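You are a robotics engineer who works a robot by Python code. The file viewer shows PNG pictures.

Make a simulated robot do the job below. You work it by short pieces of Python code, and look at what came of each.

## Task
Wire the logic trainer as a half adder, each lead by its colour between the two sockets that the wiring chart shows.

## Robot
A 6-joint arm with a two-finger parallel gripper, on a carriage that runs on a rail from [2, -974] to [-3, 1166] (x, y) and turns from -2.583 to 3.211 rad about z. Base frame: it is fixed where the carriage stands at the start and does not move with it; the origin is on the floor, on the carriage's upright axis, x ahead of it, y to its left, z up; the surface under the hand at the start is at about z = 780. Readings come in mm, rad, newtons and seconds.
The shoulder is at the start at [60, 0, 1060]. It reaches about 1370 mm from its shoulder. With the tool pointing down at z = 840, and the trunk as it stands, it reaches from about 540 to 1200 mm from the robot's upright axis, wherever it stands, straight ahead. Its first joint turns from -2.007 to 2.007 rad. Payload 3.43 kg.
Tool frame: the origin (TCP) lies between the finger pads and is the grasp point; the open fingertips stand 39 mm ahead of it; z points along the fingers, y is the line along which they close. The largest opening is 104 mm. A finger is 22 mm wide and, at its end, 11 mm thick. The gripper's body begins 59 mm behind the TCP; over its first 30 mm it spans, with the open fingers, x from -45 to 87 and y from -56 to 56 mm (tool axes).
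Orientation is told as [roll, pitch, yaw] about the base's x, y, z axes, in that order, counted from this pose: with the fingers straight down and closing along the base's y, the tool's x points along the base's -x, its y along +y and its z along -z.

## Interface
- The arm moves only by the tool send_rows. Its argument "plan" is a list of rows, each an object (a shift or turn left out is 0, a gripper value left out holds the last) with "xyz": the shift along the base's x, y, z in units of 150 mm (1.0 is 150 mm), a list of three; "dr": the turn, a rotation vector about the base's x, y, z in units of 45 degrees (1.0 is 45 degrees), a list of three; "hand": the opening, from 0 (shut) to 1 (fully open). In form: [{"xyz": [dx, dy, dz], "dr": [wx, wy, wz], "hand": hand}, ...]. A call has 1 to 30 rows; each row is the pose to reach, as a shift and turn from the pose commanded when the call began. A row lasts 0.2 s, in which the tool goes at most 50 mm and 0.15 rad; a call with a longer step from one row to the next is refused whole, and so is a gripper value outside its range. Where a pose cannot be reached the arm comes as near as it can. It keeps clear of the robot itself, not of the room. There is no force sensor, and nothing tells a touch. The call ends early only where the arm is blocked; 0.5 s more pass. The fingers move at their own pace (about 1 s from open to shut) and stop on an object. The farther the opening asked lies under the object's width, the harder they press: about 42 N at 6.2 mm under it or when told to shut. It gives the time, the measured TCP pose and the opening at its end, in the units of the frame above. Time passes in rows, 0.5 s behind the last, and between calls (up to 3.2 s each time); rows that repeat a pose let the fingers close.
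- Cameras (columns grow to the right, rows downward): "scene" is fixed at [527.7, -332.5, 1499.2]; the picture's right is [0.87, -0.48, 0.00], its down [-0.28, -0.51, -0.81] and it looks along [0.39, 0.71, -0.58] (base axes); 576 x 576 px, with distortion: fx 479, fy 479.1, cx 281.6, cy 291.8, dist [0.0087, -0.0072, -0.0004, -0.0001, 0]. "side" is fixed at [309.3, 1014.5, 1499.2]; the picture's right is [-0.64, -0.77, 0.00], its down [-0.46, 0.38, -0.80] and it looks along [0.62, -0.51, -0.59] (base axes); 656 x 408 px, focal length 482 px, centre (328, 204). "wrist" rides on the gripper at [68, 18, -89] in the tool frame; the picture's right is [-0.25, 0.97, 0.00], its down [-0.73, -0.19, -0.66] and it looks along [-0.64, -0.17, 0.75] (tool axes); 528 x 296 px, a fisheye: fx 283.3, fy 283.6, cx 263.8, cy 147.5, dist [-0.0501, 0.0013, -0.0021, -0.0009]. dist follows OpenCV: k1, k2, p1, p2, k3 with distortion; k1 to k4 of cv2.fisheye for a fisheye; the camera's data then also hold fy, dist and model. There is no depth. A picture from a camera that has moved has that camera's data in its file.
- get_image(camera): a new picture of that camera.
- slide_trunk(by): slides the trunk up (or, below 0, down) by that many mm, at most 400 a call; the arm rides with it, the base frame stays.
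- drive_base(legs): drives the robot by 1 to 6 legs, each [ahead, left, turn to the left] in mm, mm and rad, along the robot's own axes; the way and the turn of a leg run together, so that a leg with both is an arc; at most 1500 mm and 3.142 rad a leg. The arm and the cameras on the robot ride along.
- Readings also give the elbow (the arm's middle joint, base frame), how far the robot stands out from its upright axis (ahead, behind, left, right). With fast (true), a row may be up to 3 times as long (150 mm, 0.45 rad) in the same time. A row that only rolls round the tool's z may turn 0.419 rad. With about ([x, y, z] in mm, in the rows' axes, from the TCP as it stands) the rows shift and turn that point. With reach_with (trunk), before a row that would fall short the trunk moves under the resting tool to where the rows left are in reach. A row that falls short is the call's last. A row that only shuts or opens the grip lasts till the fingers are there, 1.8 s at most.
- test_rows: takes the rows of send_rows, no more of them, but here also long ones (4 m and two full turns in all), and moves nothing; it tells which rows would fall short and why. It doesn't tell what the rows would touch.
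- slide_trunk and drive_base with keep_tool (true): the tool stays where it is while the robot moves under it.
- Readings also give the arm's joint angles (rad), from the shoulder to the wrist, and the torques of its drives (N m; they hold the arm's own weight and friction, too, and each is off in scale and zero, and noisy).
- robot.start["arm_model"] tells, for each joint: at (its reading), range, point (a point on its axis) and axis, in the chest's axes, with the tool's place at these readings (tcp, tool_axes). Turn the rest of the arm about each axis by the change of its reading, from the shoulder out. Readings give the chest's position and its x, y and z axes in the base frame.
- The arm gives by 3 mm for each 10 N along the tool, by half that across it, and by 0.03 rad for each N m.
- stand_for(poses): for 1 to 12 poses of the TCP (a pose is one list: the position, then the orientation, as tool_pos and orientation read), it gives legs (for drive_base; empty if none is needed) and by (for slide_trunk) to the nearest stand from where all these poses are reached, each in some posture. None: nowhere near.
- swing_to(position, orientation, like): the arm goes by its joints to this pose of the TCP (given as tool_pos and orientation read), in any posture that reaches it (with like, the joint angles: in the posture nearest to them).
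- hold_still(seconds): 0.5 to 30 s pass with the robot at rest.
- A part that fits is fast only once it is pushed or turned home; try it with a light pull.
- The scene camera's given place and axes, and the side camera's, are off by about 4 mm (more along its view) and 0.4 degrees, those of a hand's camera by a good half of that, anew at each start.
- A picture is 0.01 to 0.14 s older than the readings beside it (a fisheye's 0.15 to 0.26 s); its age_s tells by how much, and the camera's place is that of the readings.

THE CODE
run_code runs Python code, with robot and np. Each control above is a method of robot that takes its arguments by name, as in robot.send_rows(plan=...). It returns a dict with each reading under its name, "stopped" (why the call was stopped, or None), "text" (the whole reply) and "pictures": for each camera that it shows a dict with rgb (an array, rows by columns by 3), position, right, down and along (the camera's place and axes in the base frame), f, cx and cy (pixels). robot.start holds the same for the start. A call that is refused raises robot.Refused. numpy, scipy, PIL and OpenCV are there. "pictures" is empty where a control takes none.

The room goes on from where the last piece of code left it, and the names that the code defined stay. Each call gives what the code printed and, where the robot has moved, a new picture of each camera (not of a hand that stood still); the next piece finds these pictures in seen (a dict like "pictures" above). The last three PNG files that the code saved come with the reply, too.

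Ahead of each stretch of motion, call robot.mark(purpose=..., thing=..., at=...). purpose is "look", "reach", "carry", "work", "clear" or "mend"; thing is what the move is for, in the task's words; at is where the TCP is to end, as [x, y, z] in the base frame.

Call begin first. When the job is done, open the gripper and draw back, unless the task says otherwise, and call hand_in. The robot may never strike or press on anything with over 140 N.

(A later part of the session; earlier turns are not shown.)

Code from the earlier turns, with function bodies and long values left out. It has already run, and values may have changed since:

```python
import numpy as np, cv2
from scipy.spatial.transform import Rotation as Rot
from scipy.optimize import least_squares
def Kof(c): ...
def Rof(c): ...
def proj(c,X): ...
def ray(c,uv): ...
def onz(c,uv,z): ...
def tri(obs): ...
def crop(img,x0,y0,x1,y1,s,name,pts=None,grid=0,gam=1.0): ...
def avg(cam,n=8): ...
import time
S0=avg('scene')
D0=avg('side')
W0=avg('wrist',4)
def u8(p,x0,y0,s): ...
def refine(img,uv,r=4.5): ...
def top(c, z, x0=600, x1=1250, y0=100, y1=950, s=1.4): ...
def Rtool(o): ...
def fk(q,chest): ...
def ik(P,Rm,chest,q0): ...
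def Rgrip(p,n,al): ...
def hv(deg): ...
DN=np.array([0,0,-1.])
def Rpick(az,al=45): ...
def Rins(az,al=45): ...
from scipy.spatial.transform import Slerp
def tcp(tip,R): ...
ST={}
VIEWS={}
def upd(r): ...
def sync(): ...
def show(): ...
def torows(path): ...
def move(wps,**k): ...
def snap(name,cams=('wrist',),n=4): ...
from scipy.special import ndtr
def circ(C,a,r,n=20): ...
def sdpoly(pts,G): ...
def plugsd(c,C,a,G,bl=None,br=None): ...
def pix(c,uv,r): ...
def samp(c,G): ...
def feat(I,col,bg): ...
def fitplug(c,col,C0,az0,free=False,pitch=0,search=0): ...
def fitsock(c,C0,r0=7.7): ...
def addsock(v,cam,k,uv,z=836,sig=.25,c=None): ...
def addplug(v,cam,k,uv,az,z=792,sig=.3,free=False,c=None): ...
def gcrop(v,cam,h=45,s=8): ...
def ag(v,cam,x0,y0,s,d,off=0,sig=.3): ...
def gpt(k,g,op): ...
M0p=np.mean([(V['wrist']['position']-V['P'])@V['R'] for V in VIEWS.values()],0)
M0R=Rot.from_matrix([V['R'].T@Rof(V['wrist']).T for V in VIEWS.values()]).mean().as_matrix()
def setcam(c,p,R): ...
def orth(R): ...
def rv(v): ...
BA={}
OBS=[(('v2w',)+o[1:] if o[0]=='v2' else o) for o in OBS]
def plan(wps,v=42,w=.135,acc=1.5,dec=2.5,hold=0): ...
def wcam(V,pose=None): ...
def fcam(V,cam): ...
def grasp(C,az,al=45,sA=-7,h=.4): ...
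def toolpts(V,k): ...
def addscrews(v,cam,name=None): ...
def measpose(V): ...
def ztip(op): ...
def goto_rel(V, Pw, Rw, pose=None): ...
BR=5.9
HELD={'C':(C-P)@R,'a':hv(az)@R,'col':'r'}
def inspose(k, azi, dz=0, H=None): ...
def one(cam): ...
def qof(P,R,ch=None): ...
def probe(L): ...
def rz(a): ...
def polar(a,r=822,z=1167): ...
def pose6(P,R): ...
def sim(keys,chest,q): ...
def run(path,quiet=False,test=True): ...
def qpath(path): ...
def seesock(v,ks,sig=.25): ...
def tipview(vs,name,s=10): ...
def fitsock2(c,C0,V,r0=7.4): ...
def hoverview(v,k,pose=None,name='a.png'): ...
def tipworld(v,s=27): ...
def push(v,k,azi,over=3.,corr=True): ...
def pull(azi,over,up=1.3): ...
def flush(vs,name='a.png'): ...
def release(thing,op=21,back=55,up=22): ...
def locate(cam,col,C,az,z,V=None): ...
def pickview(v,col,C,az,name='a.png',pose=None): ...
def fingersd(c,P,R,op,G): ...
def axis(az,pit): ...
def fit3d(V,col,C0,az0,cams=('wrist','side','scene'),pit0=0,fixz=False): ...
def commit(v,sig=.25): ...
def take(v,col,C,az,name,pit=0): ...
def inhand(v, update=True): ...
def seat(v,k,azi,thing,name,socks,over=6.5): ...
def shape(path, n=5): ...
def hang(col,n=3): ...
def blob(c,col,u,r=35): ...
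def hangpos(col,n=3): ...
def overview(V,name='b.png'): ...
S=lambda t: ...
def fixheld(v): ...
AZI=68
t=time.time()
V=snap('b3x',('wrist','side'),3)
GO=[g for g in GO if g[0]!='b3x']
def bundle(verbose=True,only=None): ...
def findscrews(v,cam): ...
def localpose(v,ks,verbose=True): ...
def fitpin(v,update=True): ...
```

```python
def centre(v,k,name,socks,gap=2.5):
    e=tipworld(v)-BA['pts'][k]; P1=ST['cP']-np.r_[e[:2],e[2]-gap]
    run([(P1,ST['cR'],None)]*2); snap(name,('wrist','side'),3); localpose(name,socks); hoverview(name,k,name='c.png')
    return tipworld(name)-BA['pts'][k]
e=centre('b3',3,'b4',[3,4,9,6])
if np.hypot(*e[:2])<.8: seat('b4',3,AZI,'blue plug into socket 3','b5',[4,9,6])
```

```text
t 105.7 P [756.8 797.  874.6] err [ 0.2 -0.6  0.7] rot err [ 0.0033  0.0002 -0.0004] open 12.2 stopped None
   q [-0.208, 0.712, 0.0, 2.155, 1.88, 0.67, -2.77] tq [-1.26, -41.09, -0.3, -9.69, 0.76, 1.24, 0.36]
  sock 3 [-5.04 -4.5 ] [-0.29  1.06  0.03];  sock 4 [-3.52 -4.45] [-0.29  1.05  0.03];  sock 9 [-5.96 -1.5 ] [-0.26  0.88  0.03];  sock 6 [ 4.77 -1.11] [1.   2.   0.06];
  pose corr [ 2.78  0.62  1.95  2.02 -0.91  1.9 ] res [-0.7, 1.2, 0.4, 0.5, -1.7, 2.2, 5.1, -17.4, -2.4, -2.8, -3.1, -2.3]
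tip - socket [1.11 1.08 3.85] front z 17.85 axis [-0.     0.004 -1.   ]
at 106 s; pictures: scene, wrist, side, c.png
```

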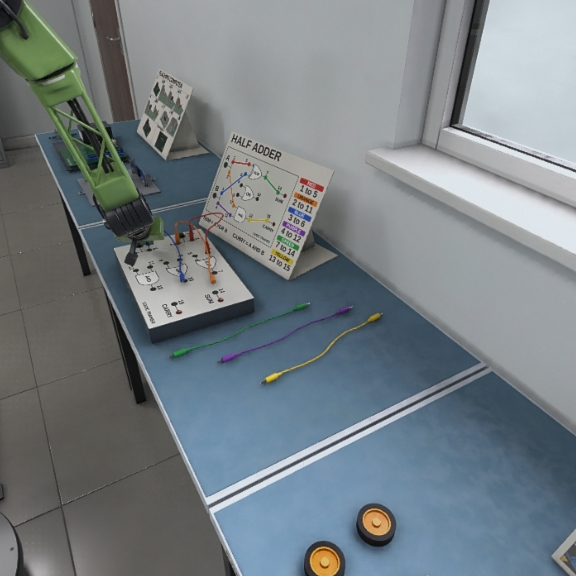

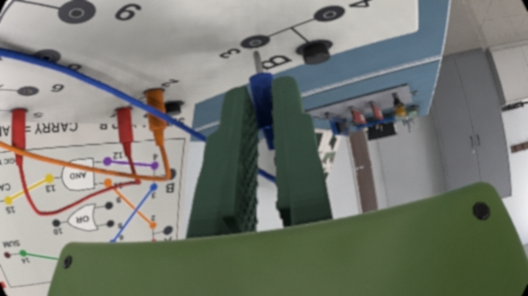

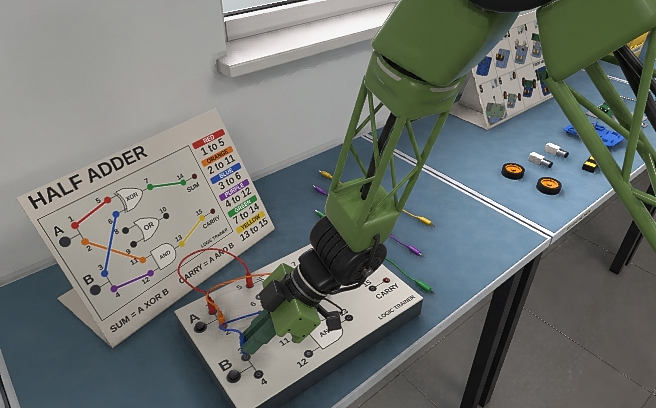

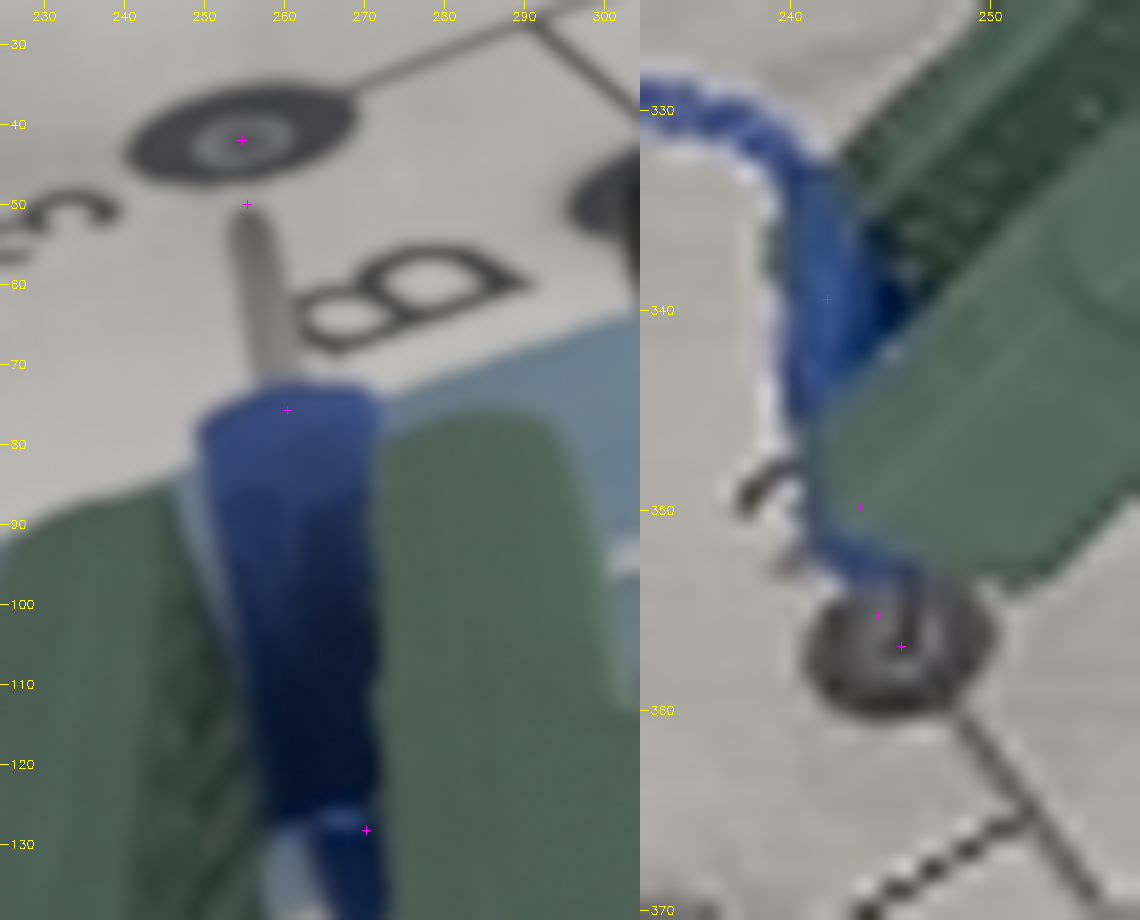

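```python
def settle(): upd(robot.hold_still(seconds=.5))
settle(); show()
OBS=[o for o in OBS if o[0] not in('b3','o3','r11','r5')]; GO=[g for g in GO if g[0] not in('b3','b1','b2')]
V=snap('b4',('wrist','side'),3); localpose('b4',[3,4,9]); commit('b4'); addscrews('b4','side')
bundle(only=['r4','r7','r9','b4']); ZT=BA['zs']+BR; ZP=BA['zp']
fitpin('b4'); localpose('b4',[3,4,9]); hoverview('b4',3)
```

```text
t 106.2 P [756.9 796.9 874.9] err [ 0.3 -0.7  1. ] rot err [ 0.0014  0.0009 -0.0004] open 12.2 stopped None
   q [-0.208, 0.712, 0.0, 2.155, 1.88, 0.668, -2.77] tq [-1.26, -40.29, -0.4, -10.13, 0.69, 1.36, 0.26]
  sock 3 [-0.98  0.36] [0.08 1.08 0.02];  sock 4 [-1.21  0.42] [0.07 1.11 0.03];  sock 9 [-1.1  -0.34] [0.07 0.9  0.02];
  pose corr [ 1.29  0.2  -0.25  0.14 -0.06  0.76] res [-0.2, -0.4, -0.4, -0.2, 1.0, 0.6, -0.3, 0.5, -0.8, 0.9]
b4 side [('S-+l', [-0.48, -0.62]), ('S-+h', [-0.26, -0.81])]
r4 wrist rms 0.07 ; r7 wrist rms 0.06 ; r9 wrist rms 0.05 ; b4 wrist rms 0.07 ; r4 side rms 0.14 ; r9 side rms 0.10 ; r9 scene rms 0.16 ; b4 side rms 0.11 ; 
mount [-0.4, -0.4, -0.7, 1.0, -2.6, -0.3] sd [0.3, 0.3, 0.4, 1.3, 1.6, 1.3]
poses {'b4': [0.6, -0.4, 0.3, -0.7, -0.1, 0.7], 'r4': [0.2, -0.7, 0.6, 0.9, 0.1, 1.0], 'r7': [-0.2, -0.1, 0.3, -0.6, -0.2, 0.3], 'r9': [-0.1, 0.6, 0.3, 0.5, -0.2, -0.9]}
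g [10.6, 0.8, 38.7, 26.4]
zs 830.2 zp 786.3 [0.43 0.55]
{1: [884.1, 808.4], 10: [796.7, 627.0], 11: [740.9, 729.3], 12: [704.9, 730.7], 13: [718.9, 630.1], 14: [843.4, 545.1], 15: [743.7, 549.0], 2: [844.3, 810.1], 3: [764.3, 813.3], 4: [724.4, 814.9], 5: [896.3, 723.2], 6: [860.6, 724.4], 7: [874.5, 624.2], 8: [818.7, 726.2], 9: [782.6, 727.7]}
b4 pin: along 2.00 side -0.30 rms 0.068
  sock 3 [-0.86 -0.03] [0.05 1.06 0.02];  sock 4 [-0.74 -0.12] [0.05 1.1  0.03];  sock 9 [-1.23  0.19] [0.06 0.9  0.02];
  pose corr [ 0.63 -0.38  0.28 -0.51 -0.08  0.43] res [0.0, -0.3, -0.0, 0.1, -0.0, 0.5, 0.2, -0.1, -0.3, 0.4]
tip - socket [-0.6  -0.45  2.02] front z 16.02 axis [-0.002  0.001 -1.   ]
at 106 s; pictures: scene, wrist, side, a.png
```

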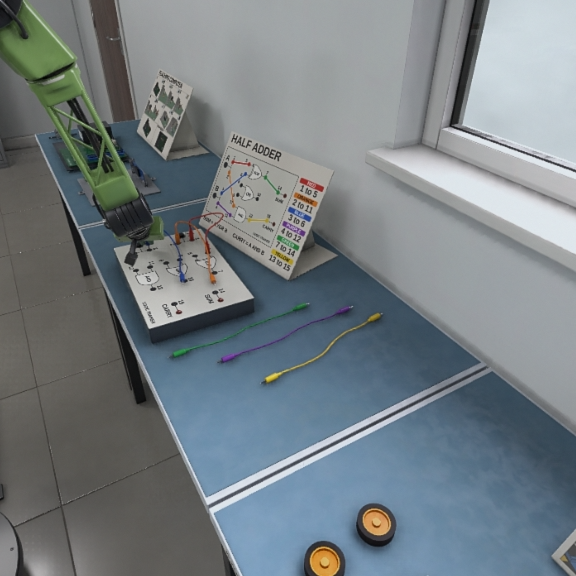

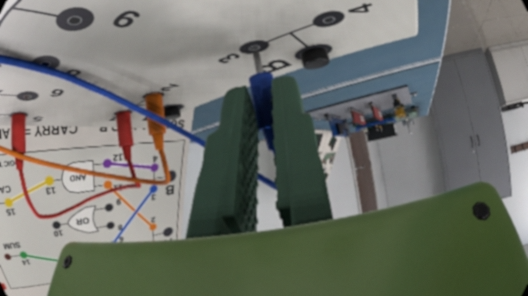

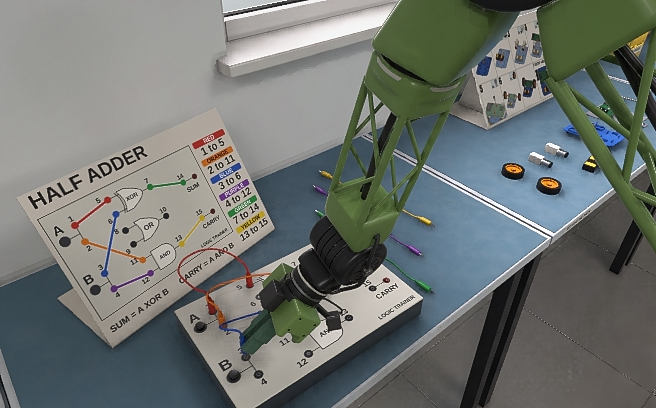

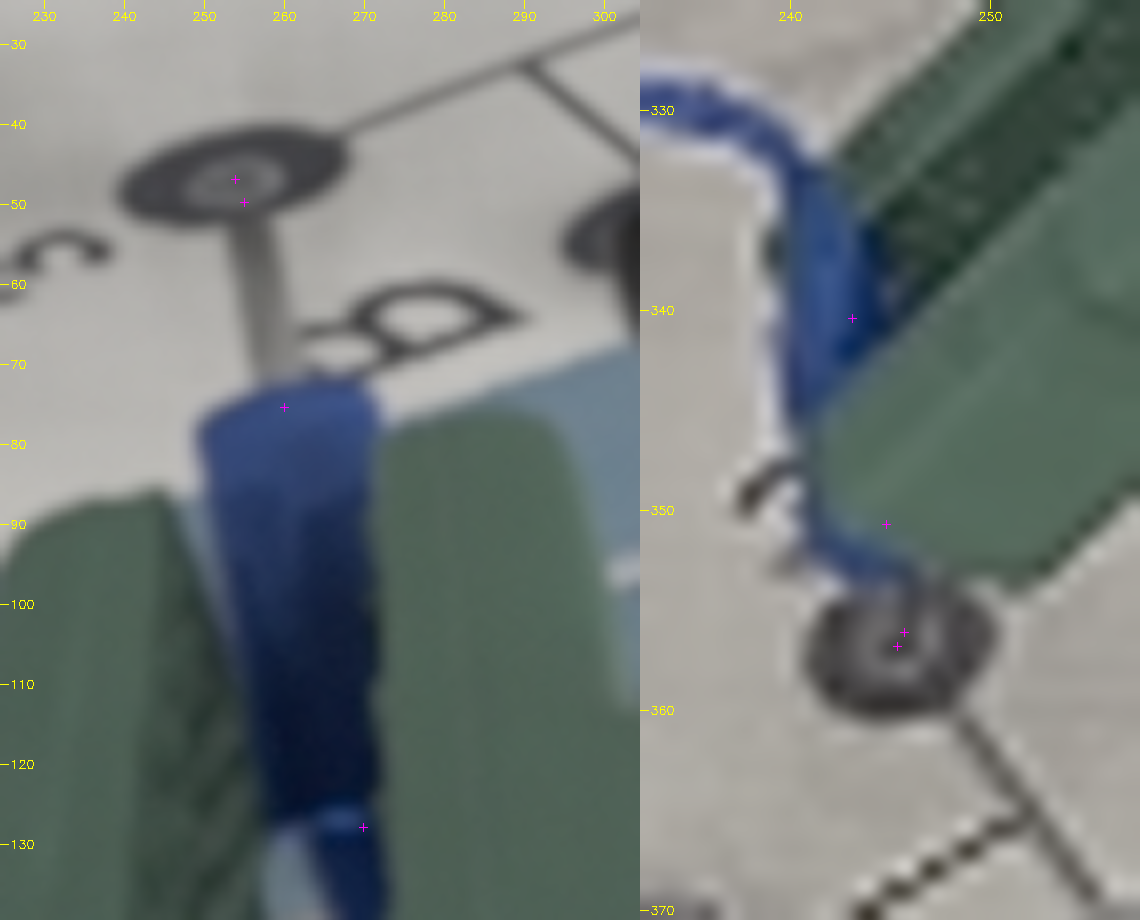

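```python
def seat(v,k,azi,thing,name,socks,over=6.5):
    e=tipworld(v)-BA['pts'][k]; fz=tipworld(v,13)[2]-BA['zs']; P0=ST['cP'].copy(); R=ST['cR']; lat=-np.r_[e[:2],0]
    robot.mark(purpose='work',thing=thing,at=(ST['P']+lat-[0,0,fz]).tolist())
    ds=[e[2]*.4,e[2]+.3,e[2]+5,e[2]+10,fz+1,fz+over*.7,fz+over,fz+over,fz+over]
    run([(P0+lat+[0,0,-d]+hv(azi)*max(0,d-fz)*.3,R,None) for d in ds])
    V=snap(name+'a',('wrist',),2); localpose(name+'a',socks,False); t=tipworld(name+'a',13)-BA['pts'][k]; print('pressed: front - socket',np.round(t,2))
    if abs(t[2])>1.4: flush([name+'a']); raise RuntimeError('not home')
    P0=ST['cP'].copy(); N=P0+[0,0,over+t[2]]-hv(azi)*over*.3
    run([((P0+N)/2,R,None),(N+[0,0,1.3],R,None),(N+[0,0,1.3],R,None),(N+[0,0,1.3],R,None),(N+[0,0,1.3],R,None)])
    V=snap(name+'b',('wrist',),2); localpose(name+'b',socks,False); t2=tipworld(name+'b',13)-BA['pts'][k]; print('pulled: front - socket',np.round(t2,2))
    flush([name+'a',name+'b'])
HELD['C']=HELD['C']+HELD['n']*.3
seat('b4',3,AZI,'blue plug into socket 3','b5',[4,9])
```

```text
t 108.1 P [759.  796.2 858.9] err [ 1.1 -3.4  7.6] rot err [ 0.0121 -0.0019  0.002 ] open 12.2 stopped None
   q [-0.206, 0.74, 0.0, 2.157, 1.915, 0.689, -2.815] tq [-0.17, -30.43, 0.28, -6.49, 0.59, -2.68, 0.31]
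pressed: front - socket [-0.05 -0.19  0.05]
t 109.2 P [759.1 796.7 859.3] err [ 2.  -1.1  0.1] rot err [-0.0018  0.0038 -0.001 ] open 12.2 stopped None
   q [-0.209, 0.735, 0.0, 2.155, 1.906, 0.672, -2.801] tq [-3.35, -42.12, 0.11, -12.79, 0.91, 2.62, 0.23]
pulled: front - socket [-0.06 -0.16  0.21]
at 109 s; pictures: scene, wrist, side, a.png
```

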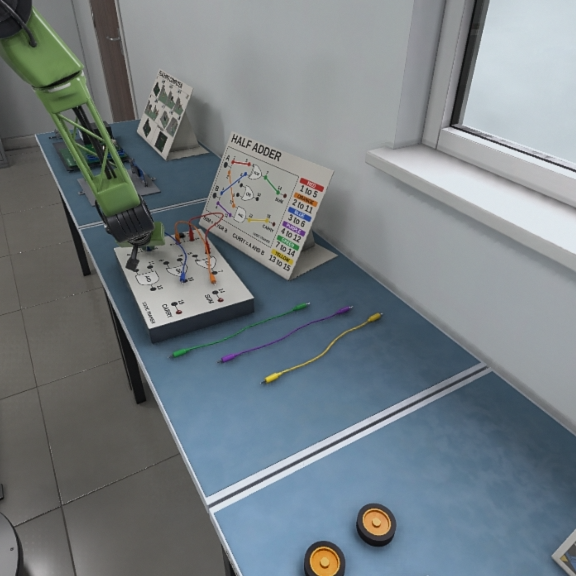

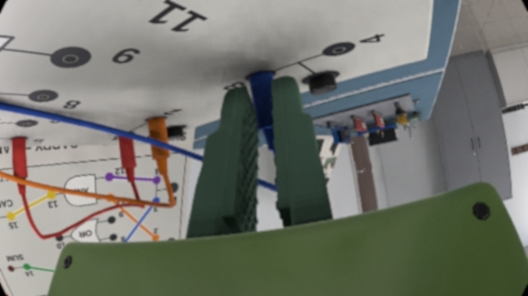

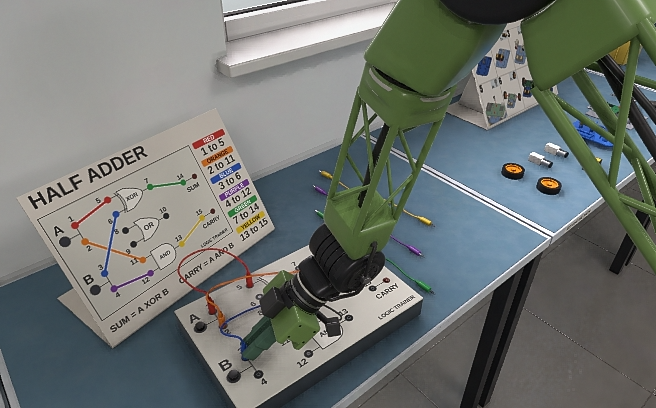

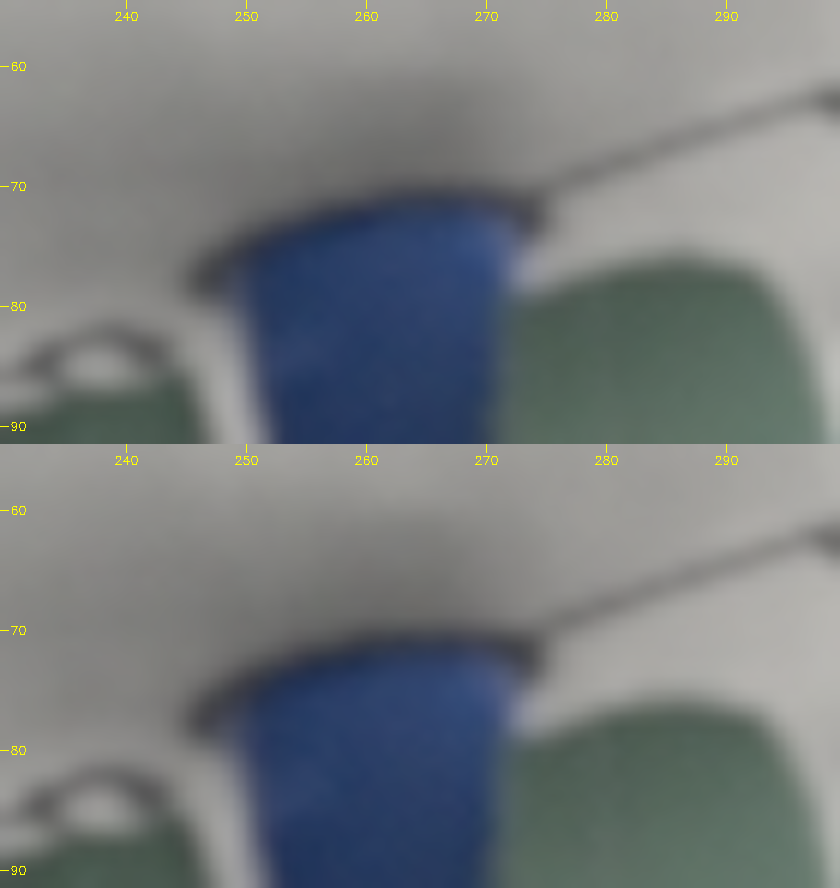

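```python
print('sill',tri([(BA['scene'],np.array([366.,153])),(BA['side'],np.array([217.,62]))]))
release('blue plug in socket 3')
C=BA['pts']['pN'].copy(); az=182.
Pg,Rg=grasp(C,az)
robot.mark(purpose='reach',thing='purple lead, near plug',at=Pg.tolist())
sl=Slerp([0,1],Rot.from_matrix([ST['cR'],Rg])); S=lambda t: sl(t).as_matrix()
path=plan([((755,650,965),S(.25),None),((795,440,925),S(.85),None),(Pg+[0,0,28],Rg,20/104,34)]); qpath(path); run(path); settle()
V=snap('p1',('wrist','side','scene'),3)
C,az=pickview('p1','p',C,az); fit3d(V,'p',C,az,('wrist',),fixz=True); overview(V)
```

```text
sill (array([1258.21490611,  544.60150536, 1106.1327363 ]), [array([ 1.6 , -4.27]), array([1.85, 4.6 ])])
t 110.9 P [745.2 761.8 920.2] err [2.7 0.2 0.3] rot err [-0.0056  0.0023 -0.0038] open 21.3 stopped None
   q [-0.157, 0.634, 0.0, 2.185, 1.761, 0.667, -2.681] tq [-1.31, -37.75, -0.5, -11.37, 0.71, 1.35, 0.37]
rows 17 max dq [0.03 0.06 0.05 0.28 0.1  0.34] min [-0.16  0.54  1.51 -0.14  0.55 -2.68] max [ 0.16  0.97  2.18  1.76  1.44 -0.12]
t 114.9 P [811.7 368.4 834.4] err [ 1.4 -1.5  2.1] rot err [-0.0035 -0.0015 -0.0004] open 19.5 stopped None
   q [0.159, 0.969, 0.0, 1.504, -0.143, 1.443, -0.12] tq [-1.97, -49.82, 0.14, -14.71, 0.32, 1.43, 0.31]
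plug [793.95 368.41 786.29] 181.56 [ 1.42 -0.42 -0.33  0.08]
fit3d ('wrist',) [793.96 368.61 786.29] az 181.6 pitch -0.0 [ 1.3  -0.31]
at 115 s; pictures: scene, wrist, side, a.png, b.png
```

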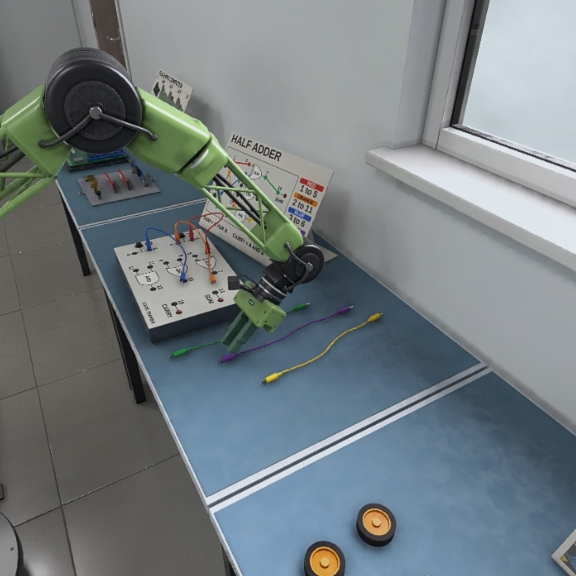

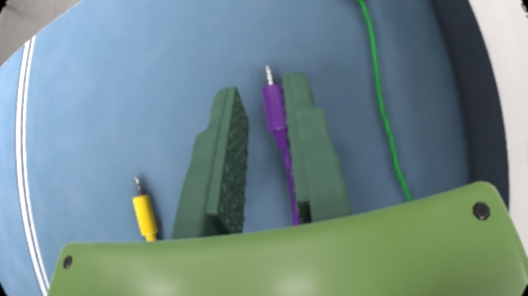

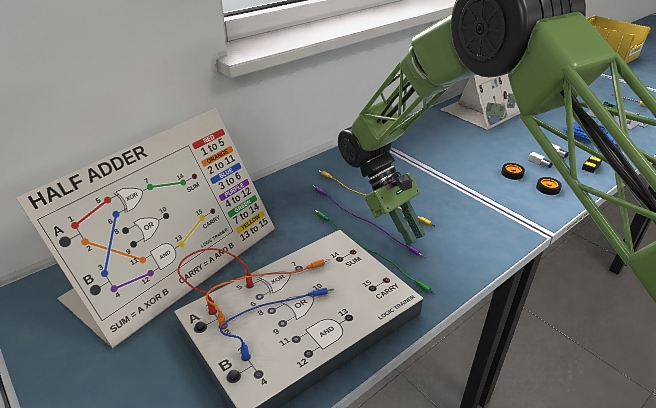

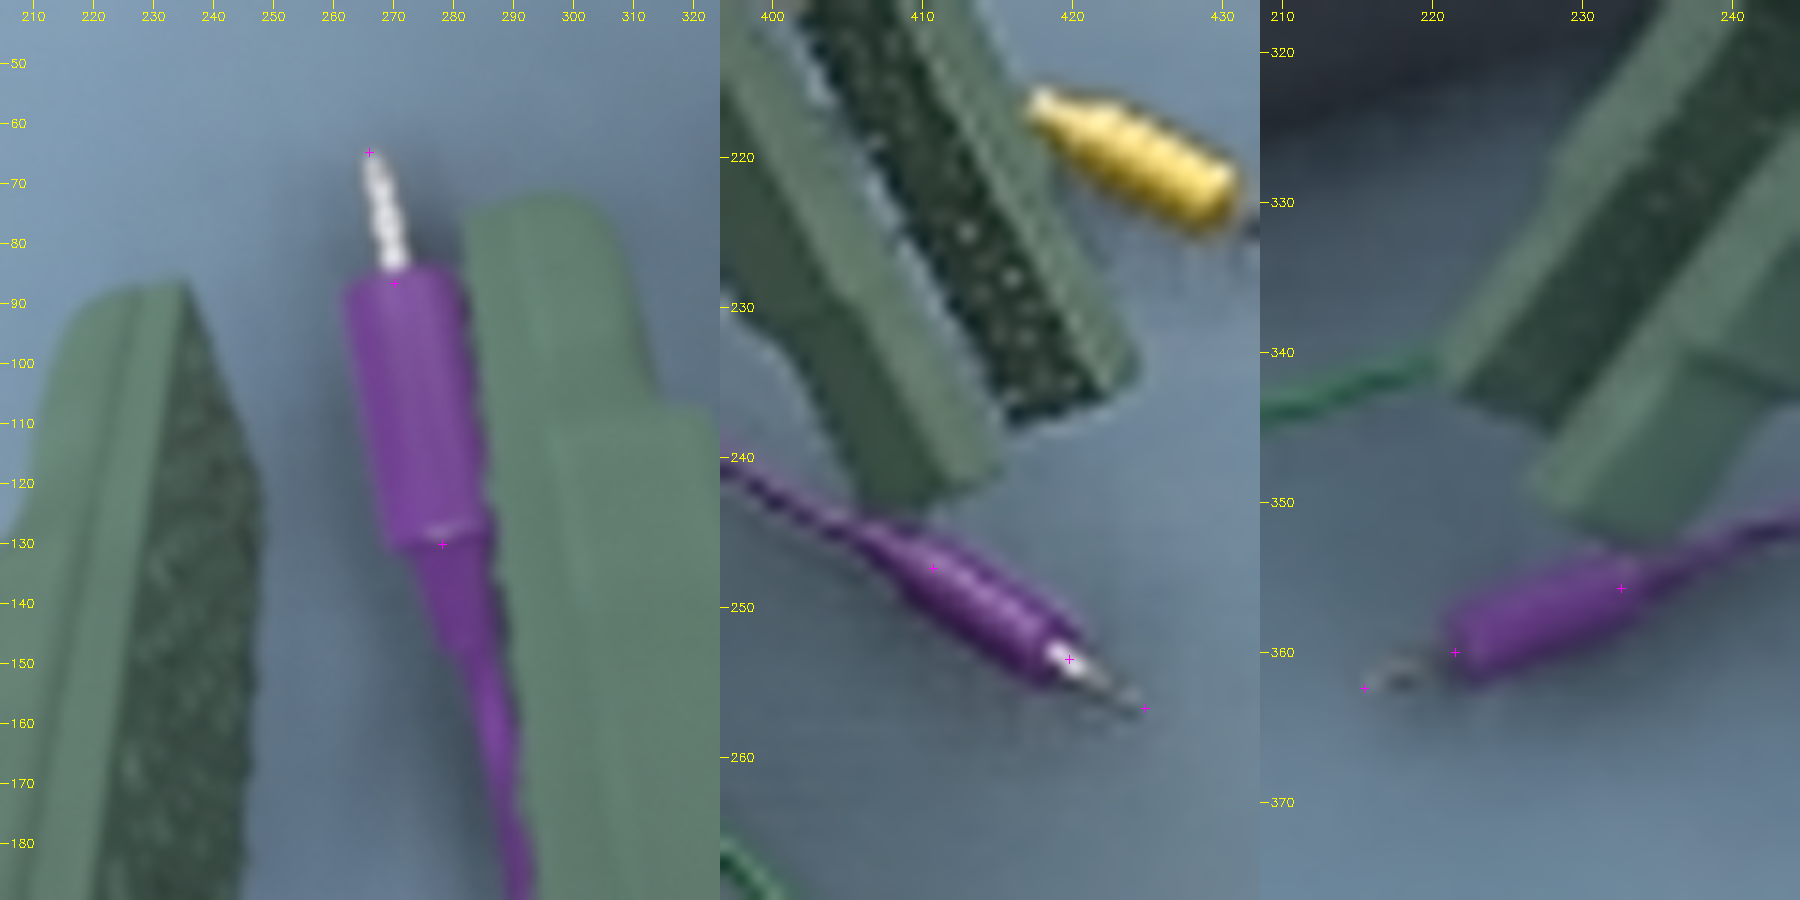

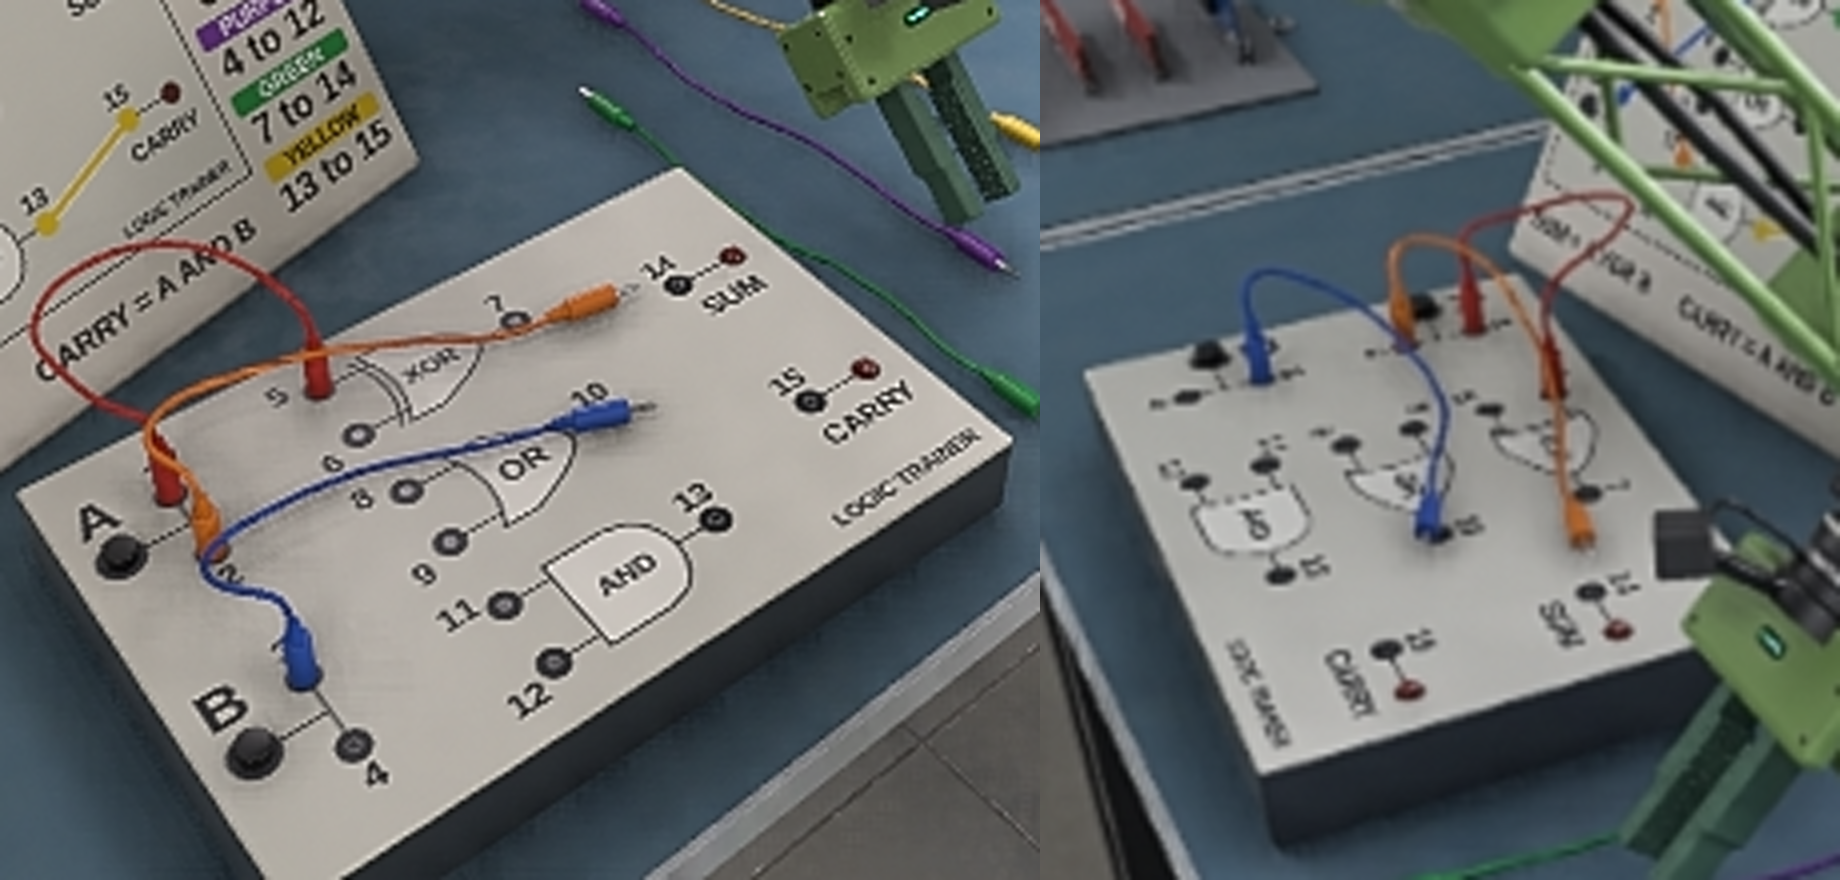

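```python
def take(v,col,C,az,name,pit=0):
    V=VIEWS[v]; pose=V.get('pose') or measpose(V)
    Pg,Rg=grasp(C,az); Pc,Rc=goto_rel(V,Pg,Rg,pose); P0=ST['cP']; print('shift',np.round(Pc-P0,1))
    d=P0[2]-Pc[2]
    run(plan([(Pc+[0,0,min(14,d*.5)],Rc,None,14),(Pc,Rc,None,9)],acc=1,dec=2)+[(Pc,Rc,0.)]*2)
    V2=snap(name,('wrist','side'),3); P,R=measpose(V2)
    HELD.clear(); HELD.update({'C':(C-Pg)@Rg,'a':axis(az,pit)@R,'col':col,'n':DN@R})
    dz=P[2]+(pose[0][2]-measpose(V)[0][2])*.5-Pg[2]; HELD['C']=HELD['C']+HELD['n']*dz*.6; HELD['C'][1]=0; HELD['a'][1]=0; HELD['a']/=np.linalg.norm(HELD['a'])
    print('dz',round(dz,2),np.round(HELD['C'],2),np.round(HELD['a'],3))
    assert 10<ST['open']<13
def fixheld(v):
    inhand(v); HELD['C']=HELD['C']+HELD['a']*.3; HELD['C'][1]=.4
take('p1','p',C,az,'p2'); fixheld('p2')
AZI=100; Pi,Ri=inspose(4,AZI)
robot.mark(purpose='carry',thing='purple lead, first plug to socket 4',at=Pi.tolist())
path=shape(plan([(ST['cP']+[25,0,70],Rpick(az,48),None,45),((945,368,1000),Rpick(az+8,70),None,47),((1055,358,1080),Rpick(202,88),None,42),((1055,352,1130),Rpick(208,90),None,28),((920,400,1160),Rpick(250,90),None,47),((755,505,1148),Rpick(295,91),None,47)],acc=.5,dec=.5,w=.145))
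qpath(path); run(path)
Hn=hangpos('p',3); print(Hn-ST['P'])
```

```text
shift [ -2.5   0.4 -28.7]
t 117.2 P [809.6 370.  803.3] err [ 1.8 -0.3 -0.3] rot err [-0.0005  0.0036  0.    ] open 12.4 stopped None
   q [0.161, 0.998, 0.0, 1.511, -0.134, 1.412, -0.119] tq [-1.46, -51.6, -0.42, -14.36, 0.56, 1.27, 0.24]
dz -0.27 [-1.65  0.   23.55] [0.704 0.    0.71 ]
p2 in hand: along -1.02 side 0.12 1.31
rows 26 max dq [0.02 0.05 0.1  0.02 0.05 0.13] min [ 0.03  0.37  0.95 -0.13  0.96 -2.05] max [ 0.17  1.    1.81  0.02  1.43 -0.12]
t 122.9 P [ 754.4  505.2 1149.1] err [-0.6  0.2  1.1] rot err [-0.0031 -0.0015  0.0039] open 11.6 stopped None
   q [0.024, 0.372, 0.0, 1.812, 0.016, 0.965, -2.047] tq [-1.99, -31.99, 0.14, -21.3, 0.55, 0.18, 0.45]
[703. 565. 885.] [[0.6, -0.5], [0.7, 0.7]]
[709. 567. 885.] [[0.1, -0.1], [0.1, 0.1]]
[714. 566. 886.] [[0.6, -0.6], [0.7, 0.8]]
[ -45.61646226   60.86497937 -264.08307989]
at 125 s; pictures: scene, wrist, side
```

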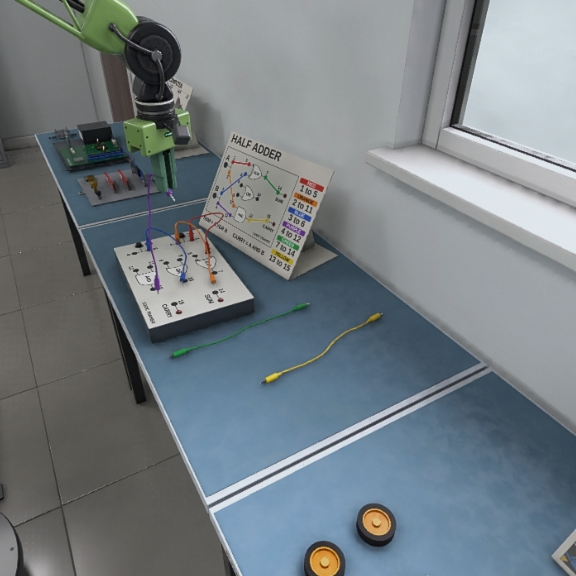

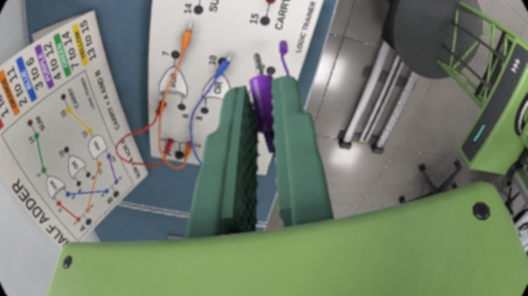

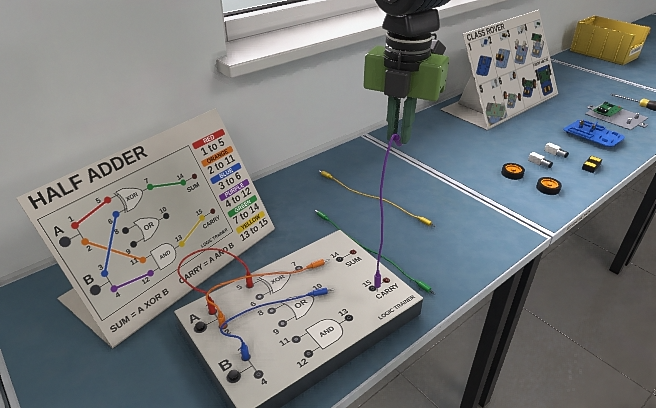

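```python
wps=[((767,516,1124),Rpick(295,93),None,20),((766,570,1084),Rpick(294,100),None,26),((755,672,1015),Rpick(289,117),None,32),(Pi-14*hv(AZI)+[0,0,52],Ri,None,32),(Pi+[0,0,19],Ri,None,16)]
path=plan(wps); qpath(path); run(path); settle()
V=snap('p3',('wrist','side','scene'),3); fitpin('p3'); localpose('p3',[4,11]); hoverview('p3',4); overview(V)
```

```text
rows 17 max dq [0.02 0.03 0.03 0.13 0.02 0.08] min [-0.18  0.37  1.81  0.02  0.84 -2.65] max [ 0.03  0.74  2.04  1.23  0.96 -2.05]
t 129.5 P [728.4 797.9 877.5] err [0.5 0.4 0.5] rot err [-0.005  -0.0016  0.001 ] open 11.6 stopped None
   q [-0.183, 0.738, 0.0, 2.039, 1.227, 0.84, -2.644] tq [-1.14, -41.56, -0.32, -10.45, 0.89, 1.21, 0.3]
p3 pin: along -0.47 side -0.32 rms 0.040
  sock 4 [0.86 1.17] [0.08 1.08 0.02];Traceback (most recent call last):
  File "code52", line 4, in <module>
    V=snap('p3',('wrist','side','scene'),3); fitpin('p3'); localpose('p3',[4,11]); hoverview('p3',4); overview(V)
                                                           ~~~~~~~~~^^^^^^^^^^^^^
  File "code46", line 40, in localpose
    C,inf=fitsock2(c,BA['pts'][k],V); U.append(proj(c,C)[0])
          ~~~~~~~~^^^^^^^^^^^^^^^^^^
  File "code28", line 20, in fitsock2
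    e=proj(c,circ(C0,up,r0,32)); G=pix(c,e,5); sd=sdpoly(e,G); k=sd<(2.2 if it else 3.5)
                                   ~~~^^^^^^^
  File "code11", line 18, in pix
    yy,xx=np.mgrid[lo[1]:hi[1]+1,lo[0]:hi[0]+1]; return np.c_[xx.ravel(),yy.ravel()].astype(float)
          ~~~~~~~~^^^^^^^^^^^^^^^^^^^^^^^^^^^^^
ValueError: negative dimensions are not allowed
at 130 s; pictures: scene, wrist, side
```

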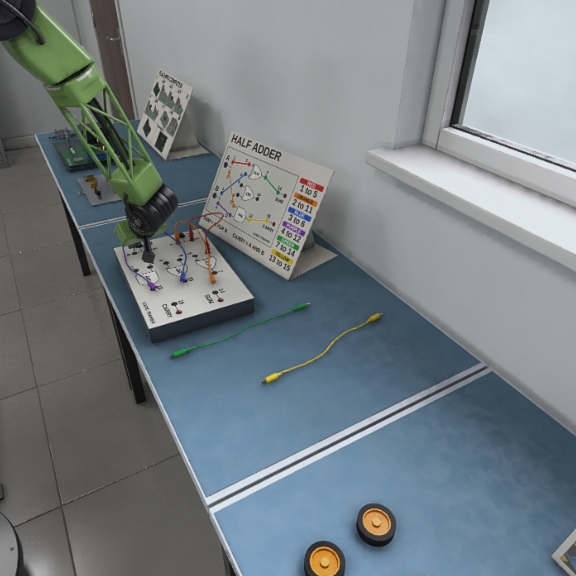

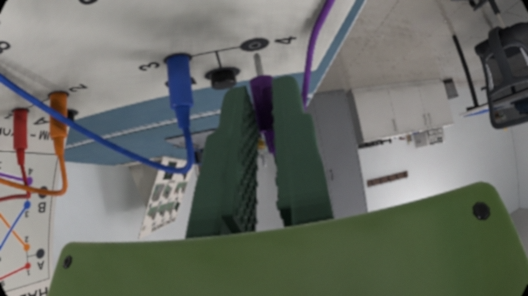

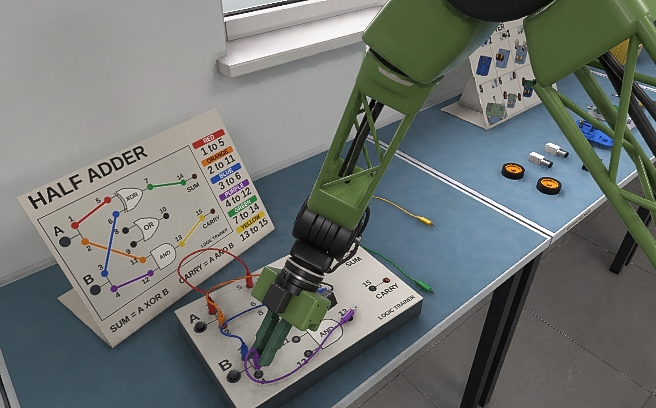

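```python
localpose('p3',[4]); hoverview('p3',4); overview(V)
```

```text
sock 4 [0.86 1.17] [0.08 1.08 0.02];
  pose corr [-0.86 -0.32 -0.39 -0.1   0.14  0.06] res [0.1, -0.2]
tip - socket [ 0.07 -0.49  4.92] front z 18.92 axis [ 0.002 -0.005 -1.   ]
at 130 s; pictures: a.png, b.png
```

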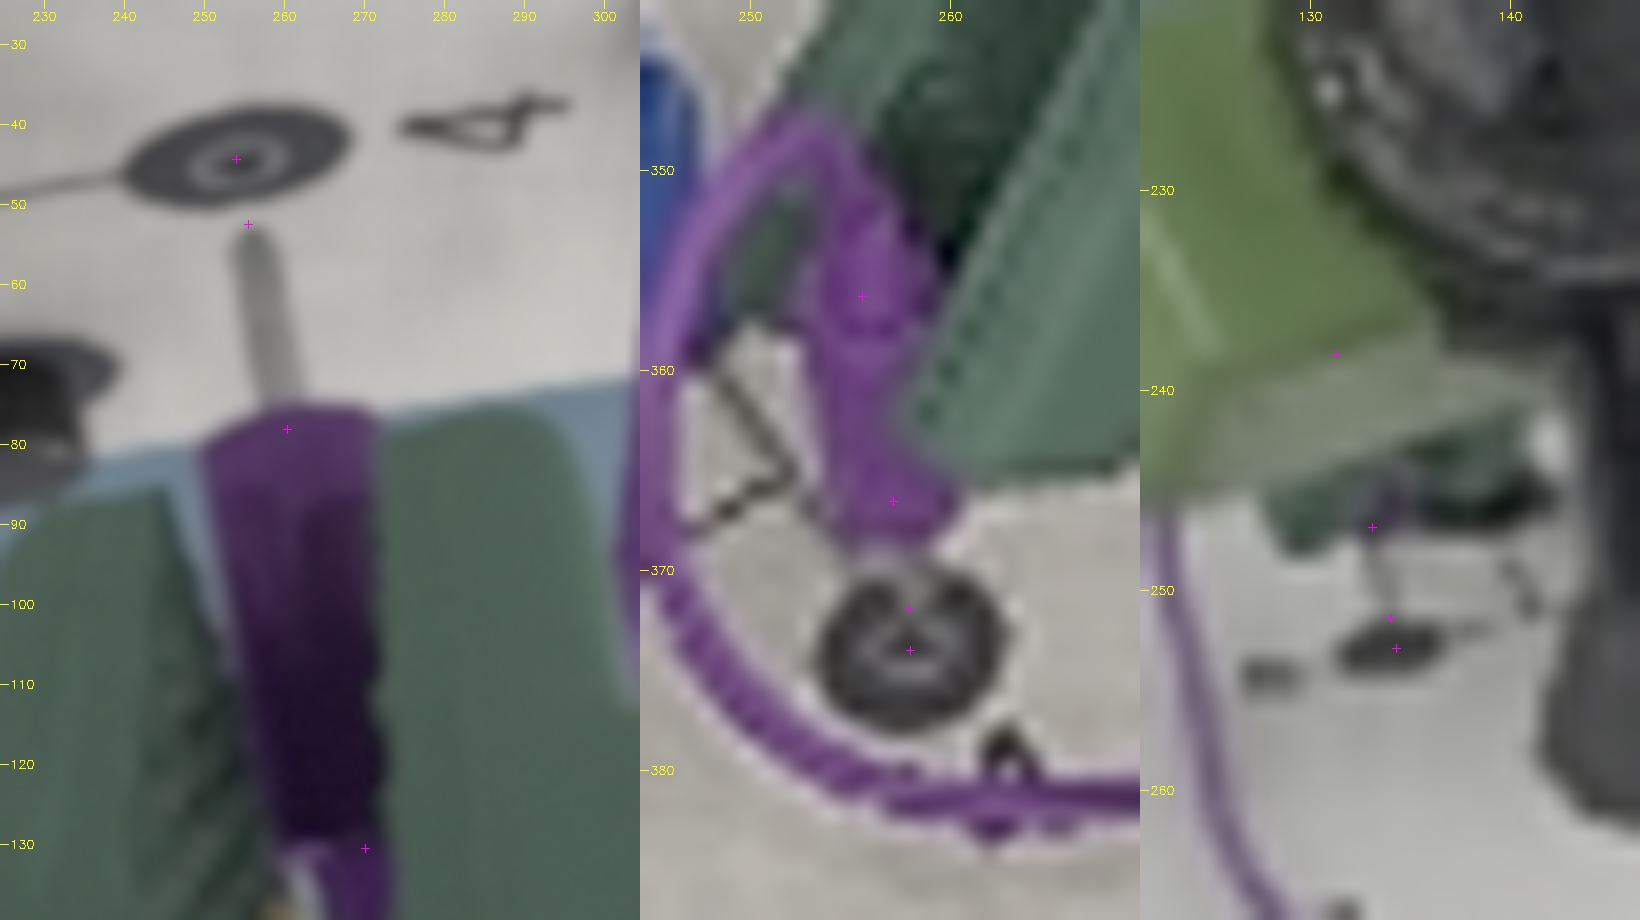

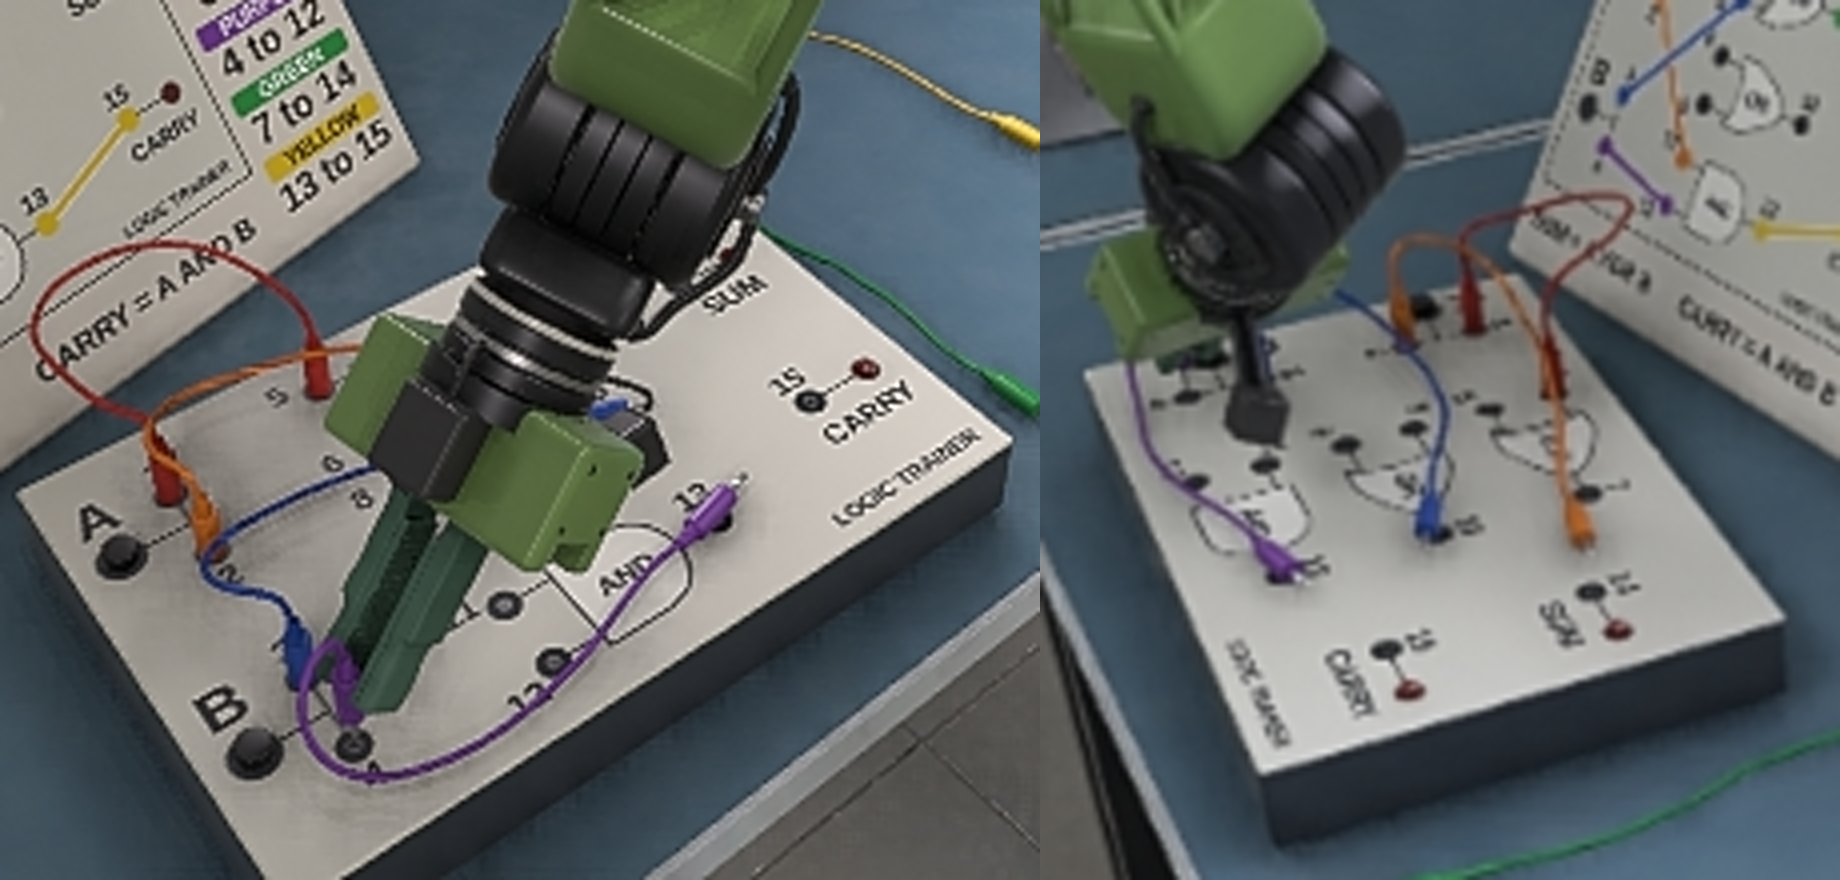

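```python
def localpose(v,ks,verbose=True):
    V=VIEWS[v]; P0,R0_=measpose(V); c=wcam(V); U=[]; K=[]
    for k in ks:
        u=proj(c,BA['pts'][k])[0]
        if not(12<u[0]<516 and 6<u[1]<200): continue
        try: C,inf=fitsock2(c,BA['pts'][k],V)
        except Exception as ex: continue
        if verbose: print('  sock',k,np.round(C-BA['pts'][k],2)[:2],np.round(inf,2),end=';')
        if abs(inf[0])>.7 or inf[1]>1.5 or inf[2]>.05: continue
        U.append(proj(c,C)[0]); K.append(k)
    scr=findscrews(v,'side') if 'side' in V else []
    def res(x):
        P,R=P0+x[:3],rv(x[3:]/1000)@R0_; cc=wcam(V,(P,R)); r=[x/[.8,.8,.6,1.5,1.5,1.5]]
        if K: r.append(((proj(cc,[BA['pts'][k] for k in K])-U)/np.array([.25]+[.45]*(len(K)-1))[:,None]).ravel())
        if scr: r.append((proj(BA['side'],[P+R@gpt(g[2],BA['g'],0) for g in scr])-[g[3] for g in scr]).ravel()/.45)
        return np.concatenate(r)
    s=least_squares(res,np.zeros(6),loss='soft_l1',f_scale=3); V['pose']=(P0+s.x[:3],rv(s.x[3:]/1000)@R0_); V['socks']=dict(zip(K,U))
    if verbose: print('\n  used',K,len(scr),'pose corr',np.round(s.x,2),'res',np.round(s.fun[6:],1).tolist())
    return V['pose']
seat('p3',4,AZI,'purple plug into socket 4','p4',[9,11,8])
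```

```text
t 131.8 P [727.5 798.  858.6] err [ 0.  -1.9  7. ] rot err [0.0084 0.0029 0.0051] open 11.6 stopped None
   q [-0.182, 0.77, 0.0, 2.039, 1.258, 0.845, -2.688] tq [-0.37, -33.1, -0.04, -7.03, 0.27, -2.82, 0.22]
pressed: front - socket [0.01 0.32 0.2 ]
t 132.9 P [727.4 798.5 859.1] err [-0.4  0.6 -0.5] rot err [-0.0063 -0.0004  0.0004] open 11.6 stopped None
   q [-0.185, 0.764, 0.0, 2.04, 1.25, 0.829, -2.676] tq [-2.79, -46.51, 0.07, -13.74, 1.27, 3.13, 0.31]
pulled: front - socket [-0.2   0.24  0.43]
at 133 s; pictures: scene, wrist, side, a.png
```

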